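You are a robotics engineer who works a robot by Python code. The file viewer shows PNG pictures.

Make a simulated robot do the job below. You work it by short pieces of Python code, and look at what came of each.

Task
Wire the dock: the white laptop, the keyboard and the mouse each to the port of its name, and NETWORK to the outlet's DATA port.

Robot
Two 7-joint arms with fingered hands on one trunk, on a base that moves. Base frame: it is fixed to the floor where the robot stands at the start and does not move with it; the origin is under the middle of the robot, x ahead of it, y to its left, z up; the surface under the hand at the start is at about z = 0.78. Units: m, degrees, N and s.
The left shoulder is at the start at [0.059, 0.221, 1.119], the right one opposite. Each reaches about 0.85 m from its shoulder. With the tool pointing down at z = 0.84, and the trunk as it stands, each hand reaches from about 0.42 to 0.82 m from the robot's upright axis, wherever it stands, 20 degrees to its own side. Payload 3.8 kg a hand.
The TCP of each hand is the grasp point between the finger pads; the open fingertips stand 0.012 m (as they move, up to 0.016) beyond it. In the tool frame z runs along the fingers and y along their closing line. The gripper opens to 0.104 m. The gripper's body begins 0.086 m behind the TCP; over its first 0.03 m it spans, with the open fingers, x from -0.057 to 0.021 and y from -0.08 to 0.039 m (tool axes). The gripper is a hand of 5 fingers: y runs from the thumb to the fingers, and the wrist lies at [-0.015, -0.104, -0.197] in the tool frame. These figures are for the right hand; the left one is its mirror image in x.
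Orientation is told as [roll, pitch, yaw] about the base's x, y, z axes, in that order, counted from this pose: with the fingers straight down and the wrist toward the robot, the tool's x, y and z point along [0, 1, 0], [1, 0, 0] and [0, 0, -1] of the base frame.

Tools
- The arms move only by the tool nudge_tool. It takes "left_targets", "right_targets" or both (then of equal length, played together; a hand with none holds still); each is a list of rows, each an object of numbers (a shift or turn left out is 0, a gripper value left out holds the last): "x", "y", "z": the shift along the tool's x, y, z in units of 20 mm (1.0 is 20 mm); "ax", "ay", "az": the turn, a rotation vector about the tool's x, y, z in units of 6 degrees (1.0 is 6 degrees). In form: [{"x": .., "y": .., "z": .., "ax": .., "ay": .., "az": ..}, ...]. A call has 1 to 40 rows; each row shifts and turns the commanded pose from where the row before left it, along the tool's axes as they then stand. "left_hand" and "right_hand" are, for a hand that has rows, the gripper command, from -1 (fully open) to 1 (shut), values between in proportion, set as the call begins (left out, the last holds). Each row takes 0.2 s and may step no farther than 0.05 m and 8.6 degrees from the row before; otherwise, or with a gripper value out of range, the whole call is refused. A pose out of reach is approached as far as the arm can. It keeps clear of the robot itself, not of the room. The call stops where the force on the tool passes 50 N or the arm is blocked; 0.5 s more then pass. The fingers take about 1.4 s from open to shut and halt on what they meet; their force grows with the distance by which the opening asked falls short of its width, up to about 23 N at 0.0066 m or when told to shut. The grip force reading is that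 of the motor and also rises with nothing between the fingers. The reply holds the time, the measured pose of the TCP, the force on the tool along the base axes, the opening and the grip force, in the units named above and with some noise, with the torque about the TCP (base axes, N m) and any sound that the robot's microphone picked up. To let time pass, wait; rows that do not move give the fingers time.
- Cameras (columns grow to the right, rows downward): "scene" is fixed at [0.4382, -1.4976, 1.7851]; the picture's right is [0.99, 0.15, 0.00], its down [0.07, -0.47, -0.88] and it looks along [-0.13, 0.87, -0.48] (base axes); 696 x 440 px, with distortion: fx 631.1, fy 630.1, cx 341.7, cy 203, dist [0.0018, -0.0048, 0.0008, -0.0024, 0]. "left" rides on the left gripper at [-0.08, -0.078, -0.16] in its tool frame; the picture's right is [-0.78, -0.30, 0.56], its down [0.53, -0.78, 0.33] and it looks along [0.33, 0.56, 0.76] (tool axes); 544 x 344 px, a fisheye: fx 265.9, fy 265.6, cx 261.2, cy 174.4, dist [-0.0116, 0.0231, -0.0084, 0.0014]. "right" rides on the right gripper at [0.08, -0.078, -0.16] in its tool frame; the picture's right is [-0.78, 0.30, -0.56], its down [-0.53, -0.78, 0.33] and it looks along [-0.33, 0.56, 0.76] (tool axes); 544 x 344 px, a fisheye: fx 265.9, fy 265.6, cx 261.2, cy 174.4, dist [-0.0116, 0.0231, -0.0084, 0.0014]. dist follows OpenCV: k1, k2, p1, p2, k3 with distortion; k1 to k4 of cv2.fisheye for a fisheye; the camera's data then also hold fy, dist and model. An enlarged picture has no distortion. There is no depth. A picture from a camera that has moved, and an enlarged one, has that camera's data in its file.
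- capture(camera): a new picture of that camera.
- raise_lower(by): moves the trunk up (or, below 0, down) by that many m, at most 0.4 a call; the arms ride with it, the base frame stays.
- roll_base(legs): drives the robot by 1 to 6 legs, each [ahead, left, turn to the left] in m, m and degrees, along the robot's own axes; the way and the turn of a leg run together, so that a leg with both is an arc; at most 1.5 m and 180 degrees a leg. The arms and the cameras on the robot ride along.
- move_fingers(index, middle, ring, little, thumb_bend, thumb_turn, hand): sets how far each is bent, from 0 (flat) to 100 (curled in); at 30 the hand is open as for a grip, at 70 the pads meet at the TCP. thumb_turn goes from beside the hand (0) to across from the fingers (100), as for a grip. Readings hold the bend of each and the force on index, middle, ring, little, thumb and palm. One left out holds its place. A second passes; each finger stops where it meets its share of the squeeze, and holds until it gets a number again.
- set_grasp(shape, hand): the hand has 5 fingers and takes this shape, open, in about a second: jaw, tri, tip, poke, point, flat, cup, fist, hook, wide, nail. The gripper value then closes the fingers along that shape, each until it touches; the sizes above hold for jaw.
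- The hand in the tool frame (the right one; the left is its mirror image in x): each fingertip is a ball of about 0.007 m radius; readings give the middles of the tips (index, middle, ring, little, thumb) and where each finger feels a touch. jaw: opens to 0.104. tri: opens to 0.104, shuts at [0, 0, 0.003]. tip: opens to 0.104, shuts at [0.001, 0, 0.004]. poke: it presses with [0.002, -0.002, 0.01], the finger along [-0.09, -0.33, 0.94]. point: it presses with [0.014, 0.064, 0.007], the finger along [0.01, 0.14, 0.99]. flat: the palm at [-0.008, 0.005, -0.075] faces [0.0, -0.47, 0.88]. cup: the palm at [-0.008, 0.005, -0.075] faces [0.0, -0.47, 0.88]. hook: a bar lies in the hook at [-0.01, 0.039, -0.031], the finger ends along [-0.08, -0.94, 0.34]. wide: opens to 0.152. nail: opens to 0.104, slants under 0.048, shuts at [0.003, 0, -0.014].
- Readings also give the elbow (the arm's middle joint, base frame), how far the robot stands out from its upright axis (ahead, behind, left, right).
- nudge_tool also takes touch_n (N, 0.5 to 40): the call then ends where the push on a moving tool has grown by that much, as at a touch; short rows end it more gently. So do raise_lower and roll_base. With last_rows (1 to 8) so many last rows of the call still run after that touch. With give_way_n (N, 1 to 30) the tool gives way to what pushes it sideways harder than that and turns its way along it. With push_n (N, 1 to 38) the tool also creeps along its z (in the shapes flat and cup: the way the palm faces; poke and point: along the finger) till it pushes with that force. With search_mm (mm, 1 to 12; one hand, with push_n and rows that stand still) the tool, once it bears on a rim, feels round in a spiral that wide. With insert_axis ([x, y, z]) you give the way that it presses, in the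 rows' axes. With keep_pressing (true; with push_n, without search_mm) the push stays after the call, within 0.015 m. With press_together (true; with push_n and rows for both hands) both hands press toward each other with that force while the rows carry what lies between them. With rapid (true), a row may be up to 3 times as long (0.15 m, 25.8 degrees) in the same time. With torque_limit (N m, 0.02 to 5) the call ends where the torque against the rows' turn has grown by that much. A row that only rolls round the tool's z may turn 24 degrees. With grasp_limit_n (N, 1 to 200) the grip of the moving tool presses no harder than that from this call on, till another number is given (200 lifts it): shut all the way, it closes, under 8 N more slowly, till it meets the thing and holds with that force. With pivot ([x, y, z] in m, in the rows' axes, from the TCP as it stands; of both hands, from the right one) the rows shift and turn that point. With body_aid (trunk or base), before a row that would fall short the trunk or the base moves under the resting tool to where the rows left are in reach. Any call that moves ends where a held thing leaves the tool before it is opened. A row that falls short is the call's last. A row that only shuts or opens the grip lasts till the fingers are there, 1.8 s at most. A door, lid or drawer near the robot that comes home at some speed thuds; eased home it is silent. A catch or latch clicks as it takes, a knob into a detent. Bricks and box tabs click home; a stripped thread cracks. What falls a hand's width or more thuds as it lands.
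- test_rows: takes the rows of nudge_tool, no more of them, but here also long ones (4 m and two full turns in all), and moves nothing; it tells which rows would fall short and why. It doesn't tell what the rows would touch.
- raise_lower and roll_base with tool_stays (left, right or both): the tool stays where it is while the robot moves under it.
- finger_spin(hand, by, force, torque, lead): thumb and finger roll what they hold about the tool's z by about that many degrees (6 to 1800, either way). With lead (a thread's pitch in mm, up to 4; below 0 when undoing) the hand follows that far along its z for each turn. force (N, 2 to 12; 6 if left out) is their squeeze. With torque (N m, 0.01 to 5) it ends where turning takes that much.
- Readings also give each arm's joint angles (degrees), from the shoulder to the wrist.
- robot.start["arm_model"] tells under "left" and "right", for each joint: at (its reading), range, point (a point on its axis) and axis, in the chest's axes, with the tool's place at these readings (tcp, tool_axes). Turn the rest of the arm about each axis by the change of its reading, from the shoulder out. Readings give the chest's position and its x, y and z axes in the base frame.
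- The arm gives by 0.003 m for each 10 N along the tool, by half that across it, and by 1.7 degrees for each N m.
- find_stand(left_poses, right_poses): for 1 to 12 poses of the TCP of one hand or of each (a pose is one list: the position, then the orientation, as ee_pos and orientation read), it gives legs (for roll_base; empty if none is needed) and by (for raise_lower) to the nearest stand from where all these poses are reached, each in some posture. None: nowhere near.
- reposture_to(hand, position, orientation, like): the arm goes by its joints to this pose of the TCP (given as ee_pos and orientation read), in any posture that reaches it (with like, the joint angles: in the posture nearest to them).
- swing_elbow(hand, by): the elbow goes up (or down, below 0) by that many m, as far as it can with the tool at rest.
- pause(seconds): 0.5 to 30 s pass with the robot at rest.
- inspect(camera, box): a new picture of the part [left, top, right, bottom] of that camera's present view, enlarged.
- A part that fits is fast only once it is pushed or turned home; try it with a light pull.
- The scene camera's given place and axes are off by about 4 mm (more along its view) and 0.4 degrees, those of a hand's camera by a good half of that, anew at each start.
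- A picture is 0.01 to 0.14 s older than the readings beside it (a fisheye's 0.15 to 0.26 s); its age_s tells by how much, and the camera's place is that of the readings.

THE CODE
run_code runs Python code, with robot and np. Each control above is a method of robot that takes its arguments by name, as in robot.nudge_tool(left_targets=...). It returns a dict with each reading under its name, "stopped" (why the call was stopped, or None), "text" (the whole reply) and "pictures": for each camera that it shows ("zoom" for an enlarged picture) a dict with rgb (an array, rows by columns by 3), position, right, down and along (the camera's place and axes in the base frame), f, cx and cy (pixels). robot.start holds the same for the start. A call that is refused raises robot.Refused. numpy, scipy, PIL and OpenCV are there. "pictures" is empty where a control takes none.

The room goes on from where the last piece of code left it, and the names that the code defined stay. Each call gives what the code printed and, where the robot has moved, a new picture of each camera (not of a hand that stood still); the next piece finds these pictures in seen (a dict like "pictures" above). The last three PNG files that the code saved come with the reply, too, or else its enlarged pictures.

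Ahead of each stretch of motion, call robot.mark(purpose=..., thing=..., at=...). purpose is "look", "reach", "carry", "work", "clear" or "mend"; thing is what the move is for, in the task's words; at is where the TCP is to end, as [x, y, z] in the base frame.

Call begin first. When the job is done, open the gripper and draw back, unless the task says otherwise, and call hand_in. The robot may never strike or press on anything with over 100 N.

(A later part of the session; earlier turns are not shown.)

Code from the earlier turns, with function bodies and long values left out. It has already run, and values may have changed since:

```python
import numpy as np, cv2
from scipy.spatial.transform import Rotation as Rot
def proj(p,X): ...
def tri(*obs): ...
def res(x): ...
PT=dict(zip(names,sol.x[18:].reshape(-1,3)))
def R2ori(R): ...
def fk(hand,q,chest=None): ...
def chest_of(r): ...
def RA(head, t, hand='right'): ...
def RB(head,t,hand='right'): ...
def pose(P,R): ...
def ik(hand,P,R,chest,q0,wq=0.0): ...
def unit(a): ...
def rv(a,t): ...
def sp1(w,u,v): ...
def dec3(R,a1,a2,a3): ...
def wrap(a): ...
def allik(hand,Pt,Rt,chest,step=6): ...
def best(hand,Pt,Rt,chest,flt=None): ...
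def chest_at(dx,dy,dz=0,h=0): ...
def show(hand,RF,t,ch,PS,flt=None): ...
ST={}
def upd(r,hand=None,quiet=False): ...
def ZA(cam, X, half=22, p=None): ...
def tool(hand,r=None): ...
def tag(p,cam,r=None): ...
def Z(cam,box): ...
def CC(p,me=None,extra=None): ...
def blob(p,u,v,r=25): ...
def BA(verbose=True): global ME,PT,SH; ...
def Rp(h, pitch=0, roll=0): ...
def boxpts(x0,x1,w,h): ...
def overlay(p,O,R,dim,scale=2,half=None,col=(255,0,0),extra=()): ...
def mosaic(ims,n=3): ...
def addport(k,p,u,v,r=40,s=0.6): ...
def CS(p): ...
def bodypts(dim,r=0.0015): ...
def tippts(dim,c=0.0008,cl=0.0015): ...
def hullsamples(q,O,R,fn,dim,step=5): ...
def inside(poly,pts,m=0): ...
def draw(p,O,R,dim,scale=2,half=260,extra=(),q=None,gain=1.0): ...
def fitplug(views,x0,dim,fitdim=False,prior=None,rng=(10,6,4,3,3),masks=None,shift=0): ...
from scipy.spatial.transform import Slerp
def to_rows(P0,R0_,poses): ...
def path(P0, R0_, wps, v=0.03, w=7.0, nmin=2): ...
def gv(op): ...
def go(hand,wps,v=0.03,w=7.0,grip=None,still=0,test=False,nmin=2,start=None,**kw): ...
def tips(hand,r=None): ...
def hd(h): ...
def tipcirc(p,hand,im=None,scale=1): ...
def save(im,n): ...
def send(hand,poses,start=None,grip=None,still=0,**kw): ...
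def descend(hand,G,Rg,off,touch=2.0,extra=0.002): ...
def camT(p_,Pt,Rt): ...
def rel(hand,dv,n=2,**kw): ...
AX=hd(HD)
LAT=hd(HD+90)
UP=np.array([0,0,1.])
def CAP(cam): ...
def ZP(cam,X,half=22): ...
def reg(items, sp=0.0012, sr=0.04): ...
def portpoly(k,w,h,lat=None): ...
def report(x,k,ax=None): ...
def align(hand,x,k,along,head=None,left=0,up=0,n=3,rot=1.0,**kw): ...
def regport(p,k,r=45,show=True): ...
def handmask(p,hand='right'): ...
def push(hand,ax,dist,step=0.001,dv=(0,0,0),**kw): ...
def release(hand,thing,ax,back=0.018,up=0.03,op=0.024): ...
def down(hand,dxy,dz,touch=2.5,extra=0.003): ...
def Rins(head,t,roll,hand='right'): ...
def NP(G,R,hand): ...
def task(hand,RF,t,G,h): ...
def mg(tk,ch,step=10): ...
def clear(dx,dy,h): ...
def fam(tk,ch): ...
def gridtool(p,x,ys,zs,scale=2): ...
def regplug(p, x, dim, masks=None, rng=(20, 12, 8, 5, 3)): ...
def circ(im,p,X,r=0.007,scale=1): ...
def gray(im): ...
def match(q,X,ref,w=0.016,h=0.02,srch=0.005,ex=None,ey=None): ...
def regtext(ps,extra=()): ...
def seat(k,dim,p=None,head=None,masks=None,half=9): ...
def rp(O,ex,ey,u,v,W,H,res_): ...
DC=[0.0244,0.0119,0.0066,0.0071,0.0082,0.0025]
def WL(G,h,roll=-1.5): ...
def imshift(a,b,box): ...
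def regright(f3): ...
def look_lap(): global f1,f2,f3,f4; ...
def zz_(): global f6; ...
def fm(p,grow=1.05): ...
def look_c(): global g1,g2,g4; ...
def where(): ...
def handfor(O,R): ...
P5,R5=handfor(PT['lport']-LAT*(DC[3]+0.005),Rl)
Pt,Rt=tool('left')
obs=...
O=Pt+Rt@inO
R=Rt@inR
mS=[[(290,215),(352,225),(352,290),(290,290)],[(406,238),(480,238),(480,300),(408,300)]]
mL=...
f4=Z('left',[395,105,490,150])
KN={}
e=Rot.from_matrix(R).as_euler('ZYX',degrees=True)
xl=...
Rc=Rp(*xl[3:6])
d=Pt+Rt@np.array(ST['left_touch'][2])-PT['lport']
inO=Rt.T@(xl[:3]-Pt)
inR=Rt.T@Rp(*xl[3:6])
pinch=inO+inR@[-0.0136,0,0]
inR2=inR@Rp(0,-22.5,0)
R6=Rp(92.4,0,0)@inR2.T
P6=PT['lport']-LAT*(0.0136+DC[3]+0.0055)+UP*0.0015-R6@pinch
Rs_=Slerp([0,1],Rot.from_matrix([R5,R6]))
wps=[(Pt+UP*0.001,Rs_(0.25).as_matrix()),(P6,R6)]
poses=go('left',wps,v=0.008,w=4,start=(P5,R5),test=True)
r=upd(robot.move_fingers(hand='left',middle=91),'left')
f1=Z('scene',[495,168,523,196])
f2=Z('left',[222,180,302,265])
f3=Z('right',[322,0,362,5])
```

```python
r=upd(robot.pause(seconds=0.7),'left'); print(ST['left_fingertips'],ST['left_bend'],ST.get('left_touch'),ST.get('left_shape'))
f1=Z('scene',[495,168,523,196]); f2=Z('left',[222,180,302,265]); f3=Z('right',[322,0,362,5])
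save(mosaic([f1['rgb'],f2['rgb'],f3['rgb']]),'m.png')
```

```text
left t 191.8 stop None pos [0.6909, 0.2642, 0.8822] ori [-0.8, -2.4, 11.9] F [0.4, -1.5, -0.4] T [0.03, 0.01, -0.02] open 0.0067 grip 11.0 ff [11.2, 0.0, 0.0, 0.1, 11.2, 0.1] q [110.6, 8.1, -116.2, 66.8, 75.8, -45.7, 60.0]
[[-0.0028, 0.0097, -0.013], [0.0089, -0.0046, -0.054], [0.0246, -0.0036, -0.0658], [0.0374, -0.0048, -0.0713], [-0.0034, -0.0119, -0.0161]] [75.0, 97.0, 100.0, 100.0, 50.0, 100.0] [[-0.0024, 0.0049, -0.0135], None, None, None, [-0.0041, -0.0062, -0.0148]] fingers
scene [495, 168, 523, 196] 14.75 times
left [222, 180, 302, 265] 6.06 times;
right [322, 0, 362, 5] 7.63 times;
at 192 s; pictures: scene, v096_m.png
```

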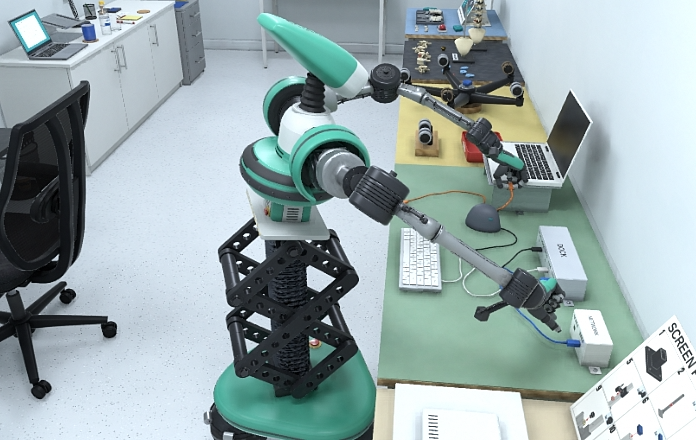

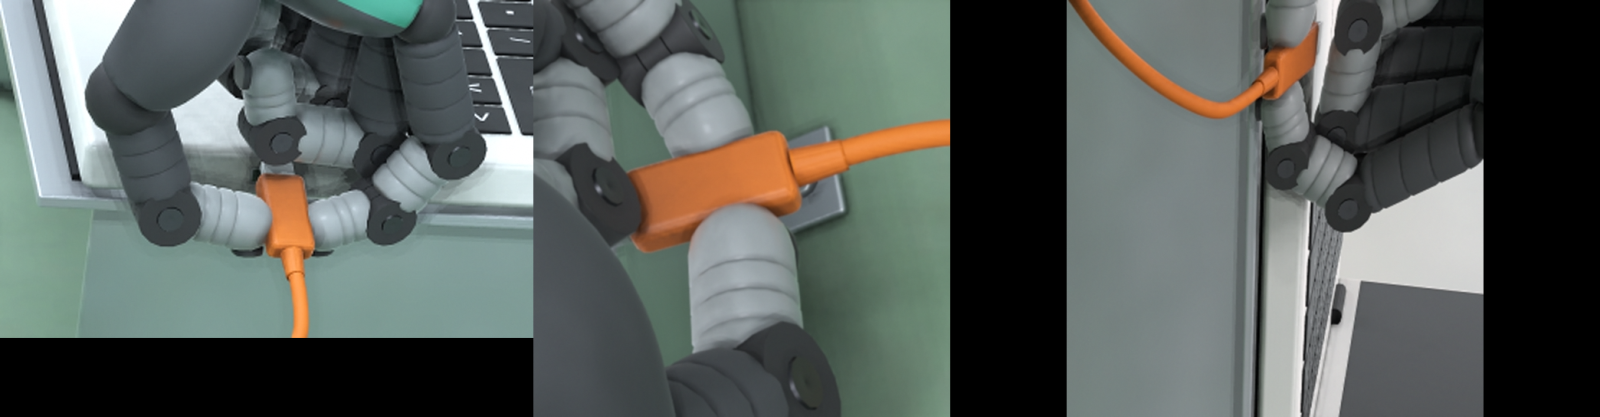

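```python
def mf(b):
    global f1,f2,f3
    r=upd(robot.move_fingers(hand='left',middle=b),'left'); print(ST['left_fingertips'],ST['left_bend'],ST.get('left_touch'))
    f1=Z('scene',[495,168,523,196]); f2=Z('left',[222,180,302,265]); f3=Z('right',[322,0,362,5])
    save(mosaic([f1['rgb'],f2['rgb'],f3['rgb']]),'m.png')
mf(87)
```

```text
left t 192.7 stop None pos [0.6909, 0.2641, 0.8822] ori [-0.8, -2.4, 11.9] F [-0.5, -0.3, -1.2] T [-0.01, -0.01, 0.0] open 0.0067 grip 11.7 ff [11.2, 0.4, 0.0, 0.1, 11.1, 0.0] q [110.6, 8.1, -116.2, 66.8, 75.8, -45.7, 60.0]
[[-0.0028, 0.0097, -0.013], [0.0096, -0.0077, -0.0489], [0.0246, -0.0036, -0.0658], [0.0374, -0.0048, -0.0713], [-0.0034, -0.0119, -0.0161]] [75.0, 95.0, 100.0, 100.0, 50.0, 100.0] [[-0.003, 0.0055, -0.0138], None, None, None, [-0.0044, -0.0069, -0.0152]]
scene [495, 168, 523, 196] 14.75 times
left [222, 180, 302, 265] 6.06 times;
right [322, 0, 362, 5] 7.63 times;
at 193 s; pictures: scene, v097_m.png
```

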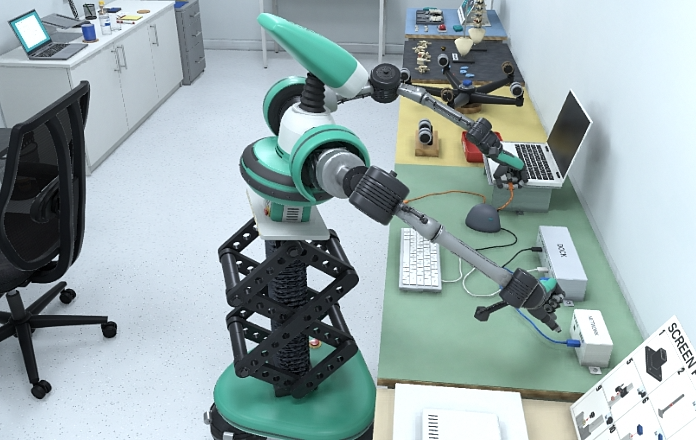

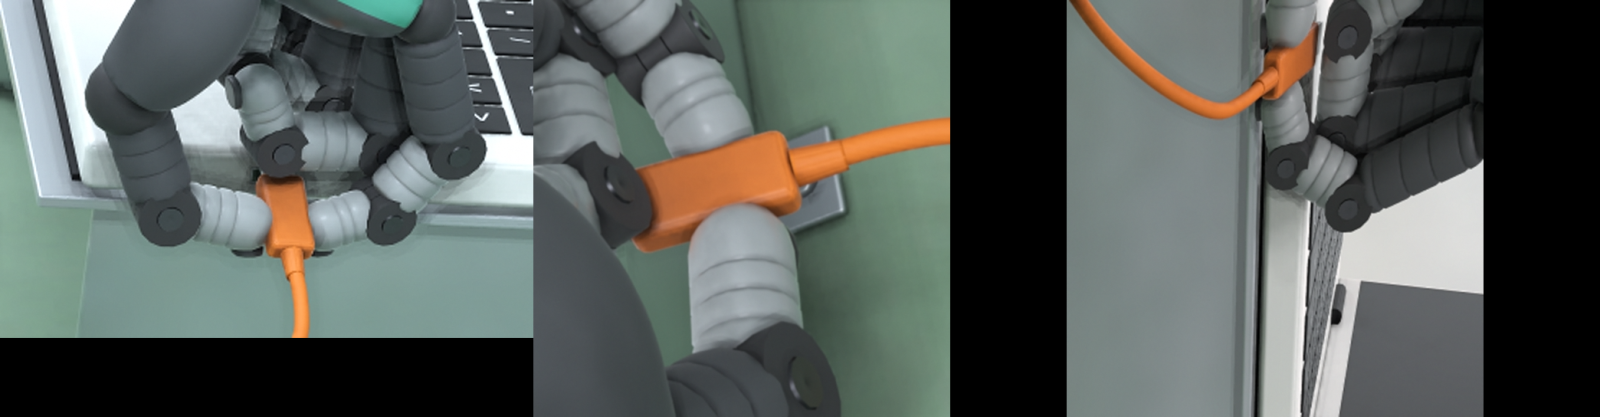

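```python
mf(80)
```

```text
left t 193.6 stop None pos [0.6909, 0.2642, 0.8822] ori [-0.8, -2.4, 11.9] F [0.1, -0.4, -0.4] T [0.0, 0.02, -0.01] open 0.0069 grip 12.7 ff [11.3, 2.9, 0.0, 0.1, 10.6, 0.1] q [110.6, 8.1, -116.2, 66.8, 75.8, -45.7, 60.0]
[[-0.0028, 0.0097, -0.013], [0.0105, -0.0064, -0.0411], [0.0246, -0.0036, -0.0658], [0.0374, -0.0048, -0.0713], [-0.0034, -0.0119, -0.0161]] [74.0, 90.0, 100.0, 100.0, 50.0, 100.0] [[-0.0034, 0.0054, -0.0143], [0.0104, 0.0079, -0.0204], None, None, [-0.0033, -0.0073, -0.0155]]
scene [495, 168, 523, 196] 14.75 times
left [222, 180, 302, 265] 6.06 times;
right [322, 0, 362, 5] 7.63 times;
at 194 s; pictures: scene, v098_m.png
```

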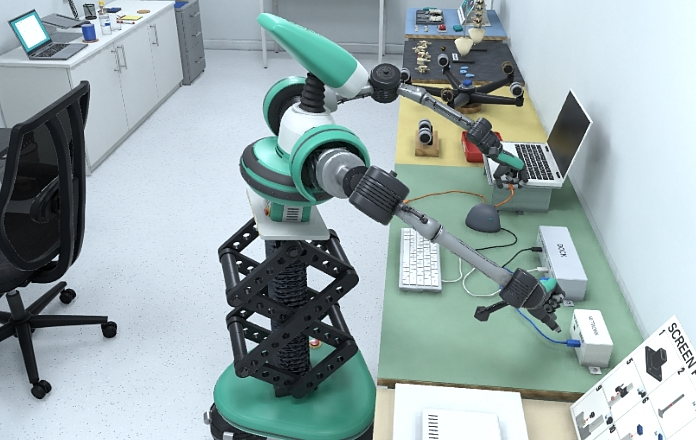

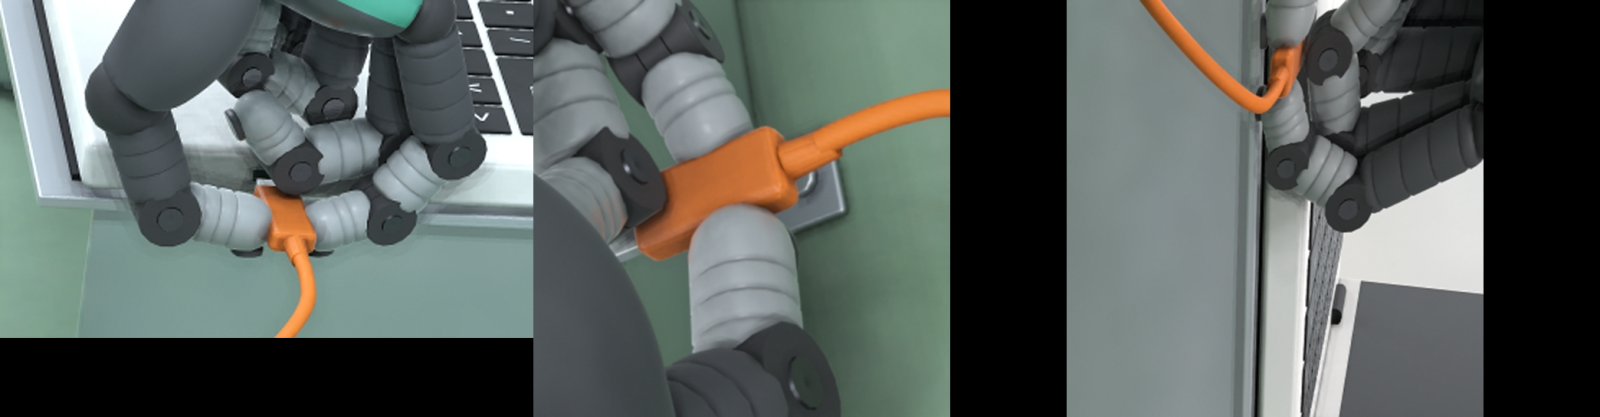

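```python
def regleft():
    global f4
    p=CAP('left'); uv=proj(CC(p),np.array([PT['PHONE'],PT['LAPTOP']])); c=uv.mean(0); h=abs(uv[1,0]-uv[0,0])/2+16
    f4=Z('left',[int(c[0]-h),int(max(0,c[1]-20)),int(min(544,c[0]+h)),int(c[1]+20)]); it=[]
    g=cv2.GaussianBlur(cv2.cvtColor(np.ascontiguousarray(f4['rgb']),cv2.COLOR_RGB2GRAY),(0,0),2); im=f4['rgb'].copy()
    for k in ('PHONE','LAPTOP'):
        u,v=proj(CC(f4),PT[k])[0].astype(int); w=g[v-9:v+12,u-12:u+13]; j,i=np.unravel_index(w.argmin(),w.shape); a,b=u-12+i,v-9+j
        for _ in range(3):
            a0,b0=int(round(a)),int(round(b)); w=g[b0-10:b0+11,a0-22:a0+23].astype(float); wt=np.clip((np.median(w)+w.min())/2-w,0,None); yy,xx=np.mgrid[-10:11,-22:23]; a=a0+(wt*xx).sum()/wt.sum(); b=b0+(wt*yy).sum()/wt.sum()
        it.append((f4,PT[k],a,b)); cv2.circle(im,(int(a),int(b)),2,(255,0,0),1)
    reg(it); return im
imr=regleft(); regright(f3)
Pt,Rt=tool('left'); O=Pt+Rt@(pinch+inR2@[0.0136,0,0]); e=Rot.from_matrix(Rt@inR2).as_euler('ZYX',degrees=True)
mS=[[(290,250),(352,262),(352,320),(290,320)],[(408,258),(480,258),(480,320),(412,320)],[(345,200),(430,200),(420,250),(395,258),(365,250)]]
mL=[[(198,330),(215,290),(270,266),(325,290),(345,330),(345,440),(198,440)],[(0,170),(100,160),(175,225),(178,275),(130,305),(100,315),(100,400),(0,400)]]
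xl=fitplug([f1,f2],np.r_[O,e[0],-e[1],e[2]],DC,False,masks=[mS,mL],rng=(16,12,8,6,5,3,3),prior=[.003,.003,.003,4,6,6],shift=3); report(xl,'lport',LAT)
save(mosaic([draw(p,xl[:3],Rp(*xl[3:6]),DC,2,300) for p in (f1,f2)]+[imr]),'m.png')
Rc=Rp(*xl[3:6]); print('plug in tool',(Rt.T@(xl[:3]-Pt)*1000).round(1),(Rt.T@Rc).round(3))
```

```text
left [423, 69, 529, 109] 2.04 times;
reg [1.04 0.2  0.92] [-0.   -0.01  0.01] [-0.   0.3 -0.1 -0.4]
right shift [-4.7   6.96] 0.9
reg [-0.17  0.03  0.12] [ 0. -0.  0.] [ 0. -0.]
fit [0.6874 0.2742 0.9005] [98.   8.5 11.5] [24.4 11.9  6.6  7.1  8.2  2.5] med px 0.6 n 101 shift [[1.6, 2.3], [-0.6, 0.5]]
tip rel port: along -8.5 left 2.2 up 5.2 | heading 5.6 pitch 8.5 roll 11.5
plug in tool [ 10.3  -0.6 -18.5] [[ 0.985  0.033 -0.172]
 [ 0.073 -0.971  0.229]
 [-0.159 -0.238 -0.958]]
at 194 s; pictures: v099_m.png
```

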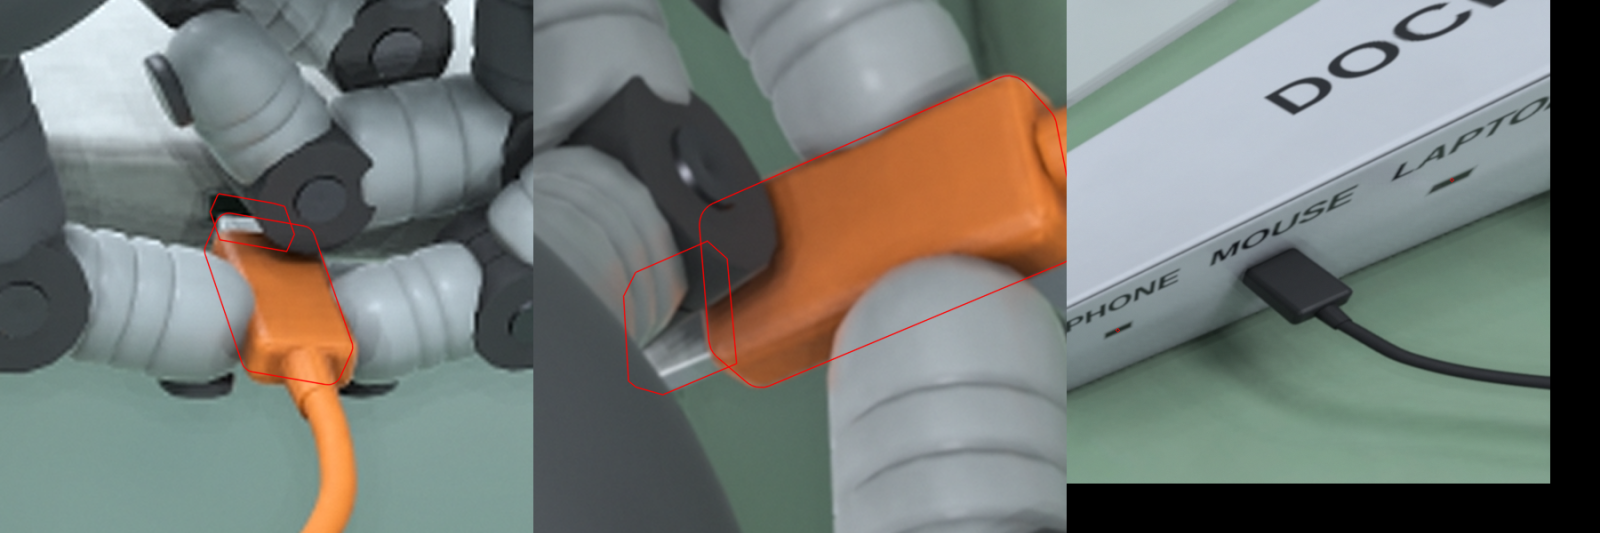

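```python
mS=[[(290,250),(352,262),(352,320),(290,320)],[(408,258),(480,258),(480,320),(412,320)],[(325,200),(430,200),(420,250),(395,258),(365,250),(350,232),(325,232)]]
x1=xl[:6].copy(); x1[2]-=0.002; x1[4]=1
xl=fitplug([f1,f2],x1,DC,False,masks=[mS,mL],rng=(6,5,4,3,3),prior=[.002,.002,.002,4,4,6],shift=2); report(xl,'lport',LAT)
save(mosaic([draw(p,xl[:3],Rp(*xl[3:6]),DC,3,300) for p in (f1,)]+[draw(f2,xl[:3],Rp(*xl[3:6]),DC,2,300),draw(f3,xl[:3],Rp(*xl[3:6]),DC,3,300)]),'m.png')
```

```text
fit [0.6874 0.2744 0.9003] [98.8  9.9 11. ] [24.4 11.9  6.6  7.1  8.2  2.5] med px 0.44 n 91 shift [[1.0, 2.6], [-0.6, 0.3]]
tip rel port: along -8.3 left 2.3 up 5.2 | heading 6.4 pitch 9.9 roll 11.0
at 194 s; pictures: v100_m.png
```

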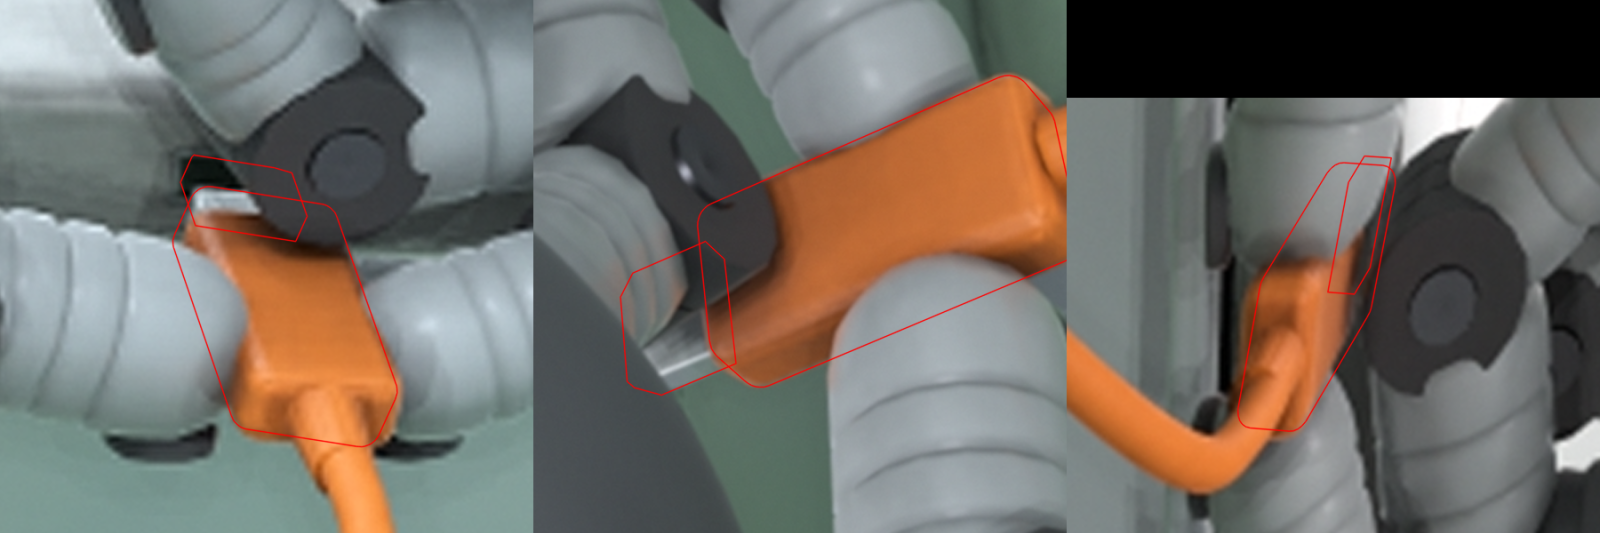

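```python
mS=[[(290,250),(352,262),(352,320),(290,320)],[(408,258),(480,258),(480,320),(412,320)],[(352,200),(430,200),(420,250),(395,258),(365,250),(352,236)]]
mR=[[(262,0),(330,0),(325,50),(300,62),(270,60)],[(315,40),(380,30),(380,110),(315,110)],[(262,126),(320,120),(320,180),(262,180)]]
outs=[]
for h0,p0,r0,dz in ((98,2,2,-0.003),(100,3,0,-0.002),(96,-1,3,-0.004)):
    x1=np.r_[0.6875,0.2742,0.9005+dz,h0,p0,r0]
    y=fitplug([f1,f2,f3],x1,DC,False,masks=[mS,mL,mR],rng=(8,6,5,4,3,3),prior=[.002,.002,.002,3,3,2],shift=4); report(y,'lport',LAT); outs.append(y)
xl=outs[0]
save(mosaic([draw(p,xl[:3],Rp(*xl[3:6]),DC,3,300) for p in (f1,)]+[draw(f2,xl[:3],Rp(*xl[3:6]),DC,2,300),draw(f3,xl[:3],Rp(*xl[3:6]),DC,3,300)]),'m.png')
```

```text
fit [0.6885 0.2757 0.8979] [96.4  5.5  6.2] [24.4 11.9  6.6  7.1  8.2  2.5] med px 0.43 n 116 shift [[-0.8, 0.5], [-2.0, 0.3], [-2.5, 6.2]]
tip rel port: along -6.9 left 0.9 up 2.2 | heading 4.0 pitch 5.5 roll 6.2
fit [0.6884 0.2756 0.8981] [96.5  5.6  6.5] [24.4 11.9  6.6  7.1  8.2  2.5] med px 0.45 n 116 shift [[-0.7, 0.9], [-2.0, 0.4], [-2.7, 5.9]]
tip rel port: along -7.0 left 1.0 up 2.4 | heading 4.1 pitch 5.6 roll 6.5
fit [0.6887 0.2754 0.8973] [96.4  4.7  5.1] [24.4 11.9  6.6  7.1  8.2  2.5] med px 0.47 n 116 shift [[-2.0, -2.6], [-0.1, 0.0], [-0.3, 3.0]]
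tip rel port: along -7.3 left 0.7 up 1.6 | heading 4.0 pitch 4.7 roll 5.1
at 194 s; pictures: v101_m.png
```

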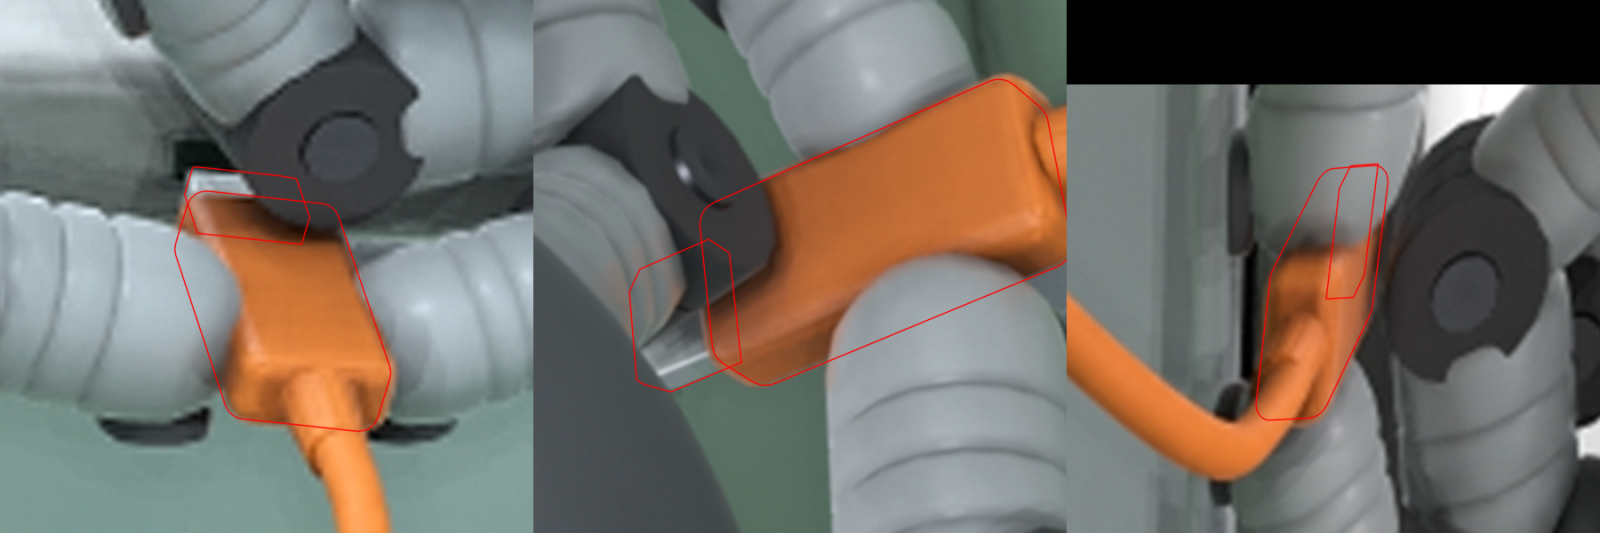

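```python
r=upd(robot.move_fingers(hand='left',middle=77.5),'left'); print(ST['left_bend'],ST.get('left_touch'))
mf(100)
imr=regleft(); regright(f3)
mS=[[(290,250),(352,262),(352,320),(290,320)],[(408,258),(480,258),(480,320),(412,320)]]
mL=[[(198,330),(215,290),(270,266),(325,290),(345,330),(345,440),(198,440)],[(0,170),(60,175),(122,250),(122,290),(100,315),(100,400),(0,400)]]
mR=[[(262,0),(330,0),(325,50),(300,62),(270,60)],[(262,126),(320,120),(320,180),(262,180)]]
xl=fitplug([f1,f2,f3],np.r_[0.6887,0.2754,0.8965,96,1,4],DC,False,masks=[mS,mL,mR],rng=(10,8,6,5,4,3,3),prior=[.002,.002,.002,3,3,3],shift=4); report(xl,'lport',LAT)
save(mosaic([draw(p,xl[:3],Rp(*xl[3:6]),DC,3,300) for p in (f1,)]+[draw(f2,xl[:3],Rp(*xl[3:6]),DC,2,300),draw(f3,xl[:3],Rp(*xl[3:6]),DC,3,300)]),'n.png')
```

```text
left t 194.6 stop None pos [0.6909, 0.2642, 0.8822] ori [-0.8, -2.4, 11.9] F [-0.1, -0.4, 0.1] T [0.0, 0.0, 0.02] open 0.0069 grip 12.2 ff [11.0, 3.1, 0.1, 0.0, 10.6, 0.1] q [110.6, 8.1, -116.2, 66.8, 75.8, -45.7, 60.0]
[74.0, 86.0, 100.0, 100.0, 50.0, 100.0] [[-0.0031, 0.0059, -0.0135], [0.0104, 0.0082, -0.0163], None, None, [-0.0043, -0.007, -0.0147]]
left t 195.7 stop None pos [0.6909, 0.2642, 0.8822] ori [-0.8, -2.4, 11.9] F [0.5, 0.4, -0.4] T [0.0, -0.02, -0.01] open 0.0073 grip 9.8 ff [8.4, 1.3, 0.0, 0.0, 8.7, 0.0] q [110.6, 8.1, -116.2, 66.8, 75.8, -45.7, 60.0]
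[[-0.0036, 0.0111, -0.0122], [0.0089, -0.0043, -0.0373], [0.0246, -0.0036, -0.0658], [0.0374, -0.0048, -0.0713], [-0.0044, -0.0104, -0.0162]] [74.0, 87.0, 100.0, 100.0, 50.0, 100.0] [[-0.0042, 0.0064, -0.0129], [0.0098, 0.0071, -0.0172], None, None, [-0.0043, -0.0061, -0.0151]]
scene [495, 168, 523, 196] 14.75 times
left [222, 180, 302, 265] 6.06 times;
right [322, 0, 362, 5] 7.63 times;
left [423, 69, 529, 109] 2.04 times;
reg [1.   0.2  1.03] [-0.   -0.01  0.01] [-0.1  0.3 -0.1 -0.4]
right shift [-4.81  6.93] 0.91
reg [-0.15  0.03  0.14] [ 0. -0.  0.] [ 0. -0.]
fit [0.6877 0.2757 0.8956] [103.9  -0.9   9.1] [24.4 11.9  6.6  7.1  8.2  2.5] med px 0.42 n 145 shift [[0.8, 1.4], [-0.3, 1.5], [0.9, 0.2]]
tip rel port: along -7.0 left 2.6 up -0.9 | heading 11.5 pitch -0.9 roll 9.1
at 196 s; pictures: scene, v102_m.png, v103_n.png
```

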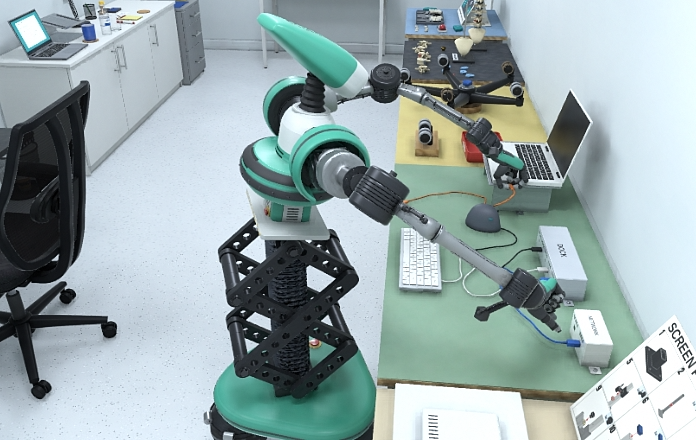

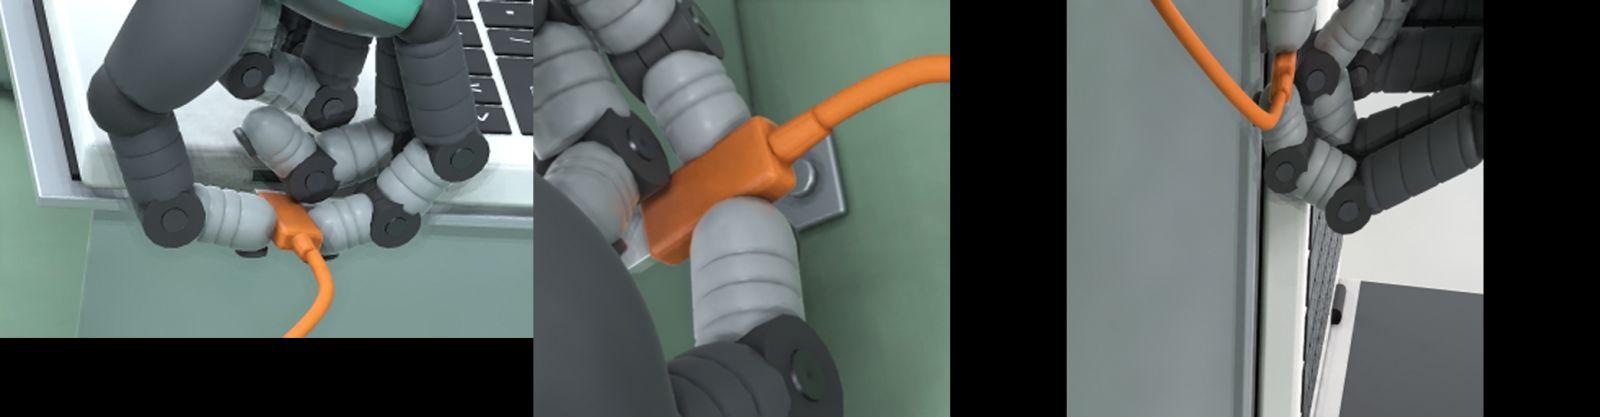

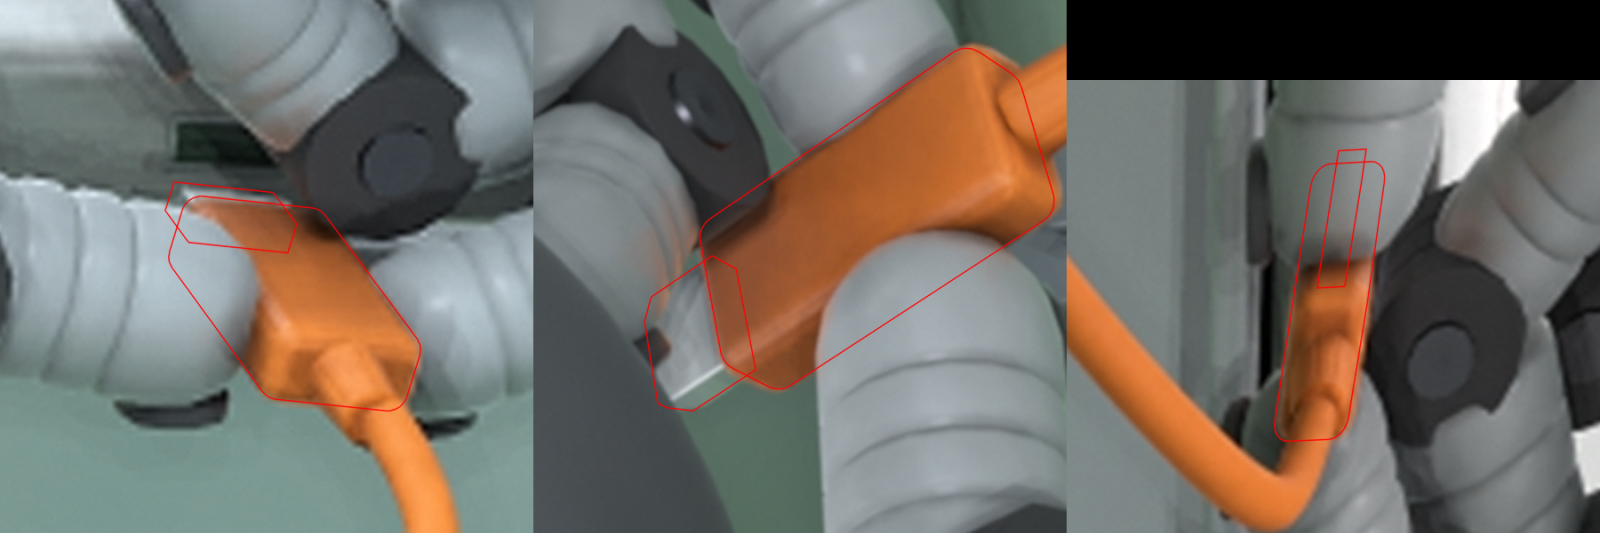

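```python
r=upd(robot.pause(seconds=0.8),'left'); print(ST['left_fingertips'],ST['left_bend'],ST.get('left_touch'),ST.get('left_shape'))
f1=Z('scene',[495,168,523,196]); f2=Z('left',[222,180,302,265]); f3=Z('right',[322,0,362,5])
save(mosaic([f1['rgb'],f2['rgb'],f3['rgb']]),'m.png')
```

```text
left t 196.6 stop None pos [0.6909, 0.2642, 0.8822] ori [-0.8, -2.4, 11.9] F [-0.1, -0.4, -0.4] T [-0.02, 0.0, -0.04] open 0.0074 grip 9.0 ff [8.3, 1.3, 0.0, 0.0, 8.4, 0.1] q [110.6, 8.1, -116.2, 66.8, 75.8, -45.7, 60.0]
[[-0.0029, 0.0111, -0.0117], [0.0089, -0.0043, -0.0373], [0.0246, -0.0036, -0.0658], [0.0374, -0.0048, -0.0713], [-0.0044, -0.0104, -0.0162]] [74.0, 87.0, 100.0, 100.0, 50.0, 100.0] [[-0.0031, 0.0065, -0.0133], [0.0099, 0.0086, -0.0178], None, None, [-0.0037, -0.0048, -0.0147]] fingers
scene [495, 168, 523, 196] 14.75 times
left [222, 180, 302, 265] 6.06 times;
right [322, 0, 362, 5] 7.63 times;
at 197 s; pictures: scene, v104_m.png
```

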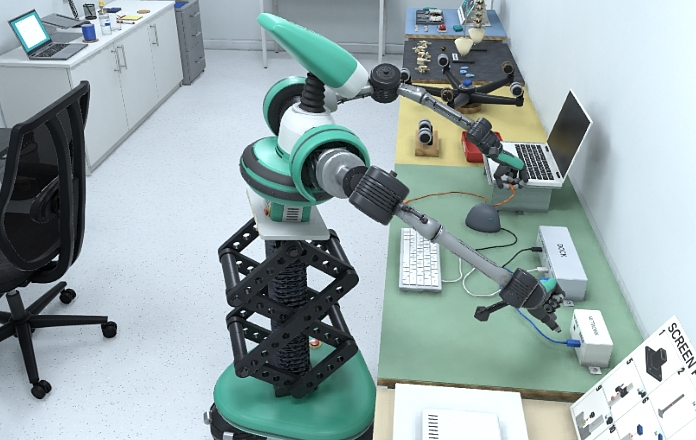

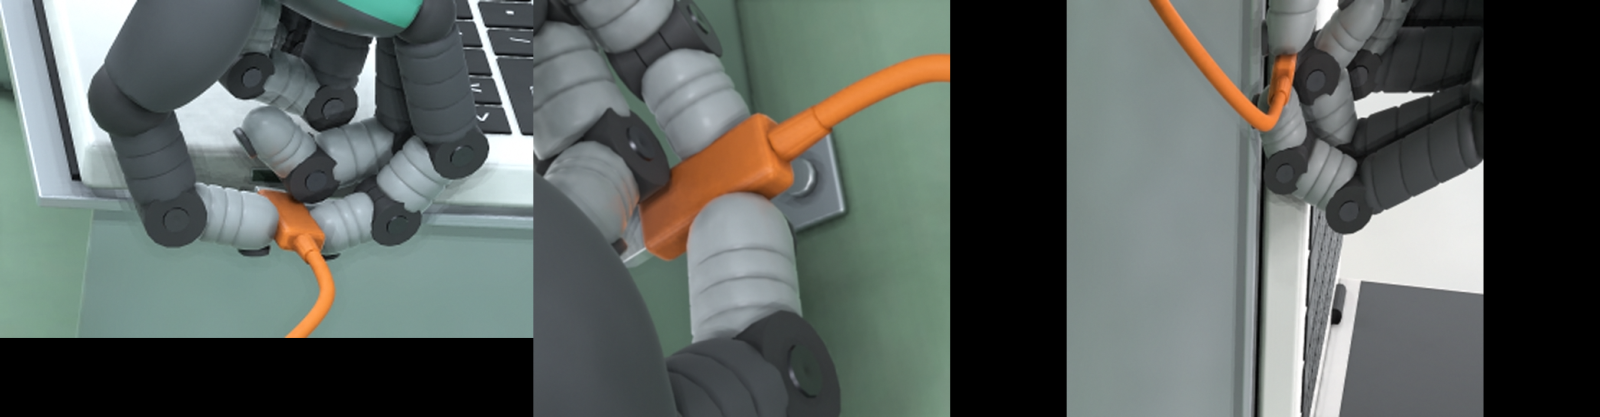

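```python
r=send('left',[],grip=1.0,still=4,grasp_limit_n=13); print(ST['left_fingertips'],ST['left_bend'],ST.get('left_touch'),ST.get('left_shape'))
f1=Z('scene',[495,168,523,196]); f2=Z('left',[222,180,302,265]); f3=Z('right',[322,0,362,5])
save(mosaic([f1['rgb'],f2['rgb'],f3['rgb']]),'m.png')
```

```text
left t 197.9 stop None pos [0.6909, 0.2641, 0.8822] ori [-0.8, -2.4, 11.9] F [-1.1, 0.1, -0.8] T [0.02, 0.03, -0.03] open 0.0061 grip 13.0 ff [12.4, 0.0, 0.0, 0.1, 12.4, 0.0] q [110.6, 8.1, -116.2, 66.8, 75.8, -45.7, 60.0]
   ['left_mean force: [-0.21, -0.07, -0.21]', 'left_touch: [[-0.0028, 0.0059, -0.0128], -, -, -, [-0.0033, -0.0061, -0.0148]]']
[[-0.0025, 0.0097, -0.0131], [0.0087, -0.0035, -0.0538], [0.0248, -0.0043, -0.0647], [0.0369, -0.006, -0.0706], [-0.0032, -0.0111, -0.016]] [74.0, 97.0, 100.0, 100.0, 50.0, 100.0] [[-0.0028, 0.0059, -0.0128], None, None, None, [-0.0033, -0.0061, -0.0148]] nail
scene [495, 168, 523, 196] 14.75 times
left [222, 180, 302, 265] 6.06 times;
right [322, 0, 362, 5] 7.63 times;
at 198 s; pictures: scene, v105_m.png
```

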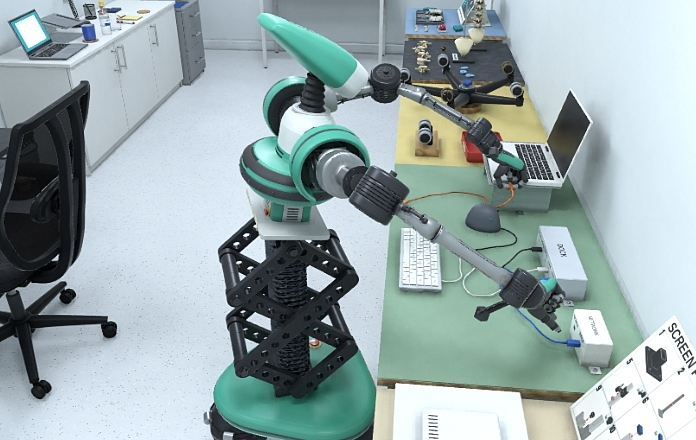

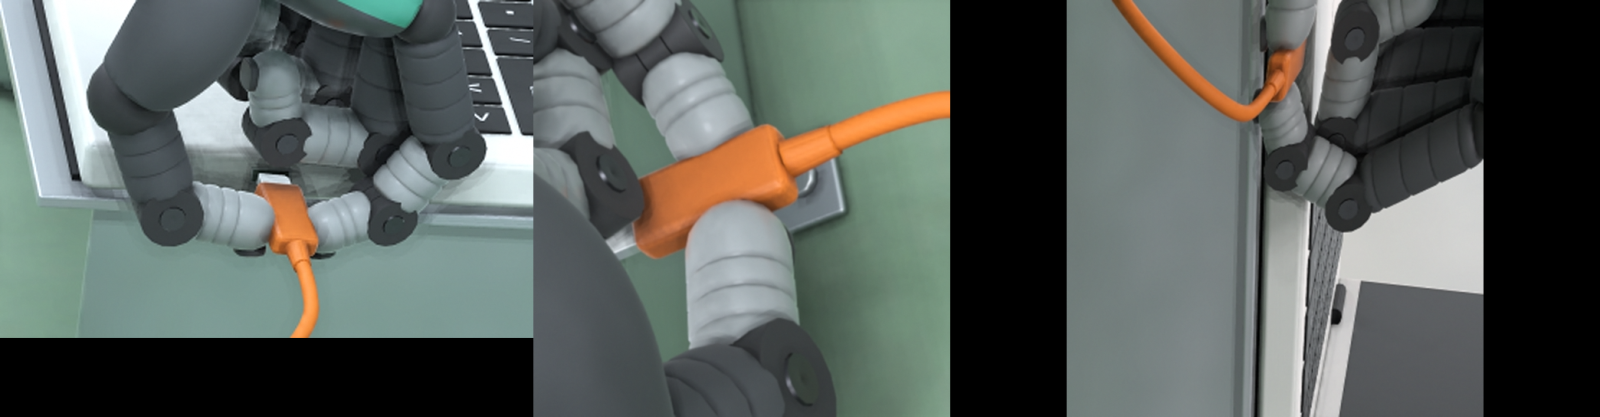

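```python
imr=regleft(); regright(f3)
mS=[[(290,250),(352,255),(358,320),(290,320)],[(408,255),(480,255),(480,320),(414,320)]]
mL=[[(198,330),(215,285),(270,260),(325,285),(345,330),(345,440),(198,440)],[(0,170),(90,165),(145,230),(145,280),(110,310),(100,400),(0,400)]]
xl=fitplug([f1,f2,f3],np.r_[0.6887,0.2754,0.8985,97,10,4],DC,False,masks=[mS,mL,mR],rng=(10,8,6,5,4,3,3),prior=[.002,.002,.002,3,4,4],shift=3); report(xl,'lport',LAT)
save(mosaic([draw(p,xl[:3],Rp(*xl[3:6]),DC,3,300) for p in (f1,)]+[draw(f2,xl[:3],Rp(*xl[3:6]),DC,2,300),draw(f3,xl[:3],Rp(*xl[3:6]),DC,3,300)]),'n.png')
Pt,Rt=tool('left'); Rc=Rp(*xl[3:6]); inO=Rt.T@(xl[:3]-Pt); inR=Rt.T@Rc; print('plug in tool',(inO*1000).round(1),inR.round(3))
for k in ([0.031,0.015,-0.027],[0.023,0.015,-0.027],[0.017,0.023,-0.023],[0.011,0.023,-0.023],[0.005,0.023,-0.023],ST['left_fingertips'][0],ST['left_fingertips'][4]): print(k,(inR.T@(np.array(k)-inO)*1000).round(1))
```

```text
left [423, 69, 529, 109] 2.04 times;
reg [0.99 0.18 1.05] [-0.   -0.01  0.01] [-0.1  0.3 -0.1 -0.4]
right shift [-4.79  6.93] 0.91
reg [-0.16  0.03  0.14] [ 0. -0.  0.] [ 0. -0.]
fit [0.6885 0.2757 0.899 ] [99.  10.9  8.7] [24.4 11.9  6.6  7.1  8.2  2.5] med px 0.39 n 143 shift [[0.0, 1.0], [-1.2, 0.6], [-1.4, 1.9]]
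tip rel port: along -7.1 left 1.3 up 4.1 | heading 6.6 pitch 10.9 roll 8.7
plug in tool [ 11.6   0.7 -17. ] [[ 0.978  0.019 -0.208]
 [ 0.058 -0.981  0.183]
 [-0.201 -0.191 -0.961]]
[0.031, 0.015, -0.027] [ 21.8 -11.7   8.2]
[0.023, 0.015, -0.027] [ 13.9 -11.9   9.9]
[0.017, 0.023, -0.023] [  7.7 -20.6   8.7]
[0.011, 0.023, -0.023] [  1.9 -20.7  10. ]
[0.005, 0.023, -0.023] [ -4.  -20.9  11.2]
[-0.0025, 0.0097, -0.0131] [-14.1  -9.8   0.9]
[-0.0032, -0.0111, -0.016] [-15.4  11.1  -0. ]
at 198 s; pictures: v106_n.png
```

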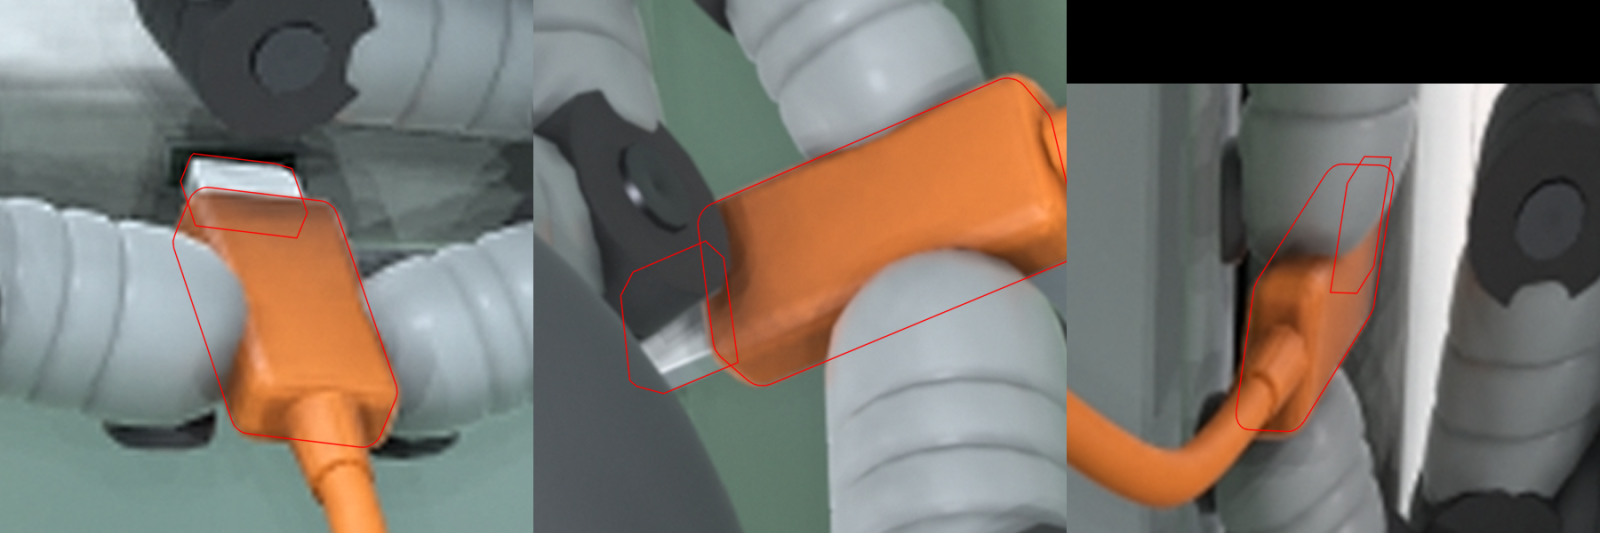

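```python
def fake(x,dp=0,dr=0):
    tip=x[:3]+Rp(*x[3:6])@[x[9],0,0]; y=x.copy(); y[4]-=dp; y[5]-=dr; y[:3]=tip-Rp(*y[3:6])@[x[9],0,0]; return y
robot.mark(purpose='carry',thing='laptop cable plug',at=(tool('left')[0]+LAT*0.004).tolist())
xp=align('left',fake(xl,2,1.5),'lport',-0.003,head=92.4,up=0.0003,n=4,touch_n=2.5)
def fm(p,hand='left',grow=1.0):
    return None
f1=Z('scene',[495,168,523,196]); f2=Z('left',[222,180,302,265]); f3=Z('right',[322,0,362,5]); imr=regleft(); regright(f3)
save(mosaic([f1['rgb'],f2['rgb'],f3['rgb']]),'m.png'); print(ST['left_fingertips'],ST['left_bend'])
```

```text
left t 200.1 stop None pos [0.6931, 0.267, 0.8823] ori [-10.1, -9.4, 5.9] F [0.5, 0.2, 0.9] T [0.0, 0.01, 0.02] open 0.0059 grip 13.5 ff [13.2, 0.1, 0.0, 0.0, 13.3, 0.0] q [108.1, 17.1, -114.5, 74.0, 69.8, -31.3, 60.8]
  rows 8 err mm [1.3 1.6 0.5] deg [ 0.06 -0.25  0.19]
   ['left_mean force: [-0.28, -0.18, -0.26]', 'left_touch: [[-0.0037, 0.006, -0.0134], -, -, -, [-0.0036, -0.0059, -0.0156]]']
scene [495, 168, 523, 196] 14.75 times
left [222, 180, 302, 265] 6.06 times;
right [322, 0, 362, 5] 7.63 times;
left [405, 91, 500, 131] 2.89 times;
reg [0.28 0.89 1.79] [-0.01 -0.01  0.  ] [-0.6  0.4  0.3 -0.5]
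right shift [-4.66  6.99] 0.92
reg [-0.17  0.03  0.12] [ 0. -0.  0.] [ 0. -0.]
[[-0.0029, 0.0102, -0.0115], [0.0091, -0.0021, -0.0589], [0.0246, -0.0048, -0.0661], [0.038, -0.0049, -0.0699], [-0.0032, -0.0111, -0.016]] [74.0, 100.0, 100.0, 100.0, 50.0, 100.0]
at 200 s; pictures: scene, left, v107_m.png
```

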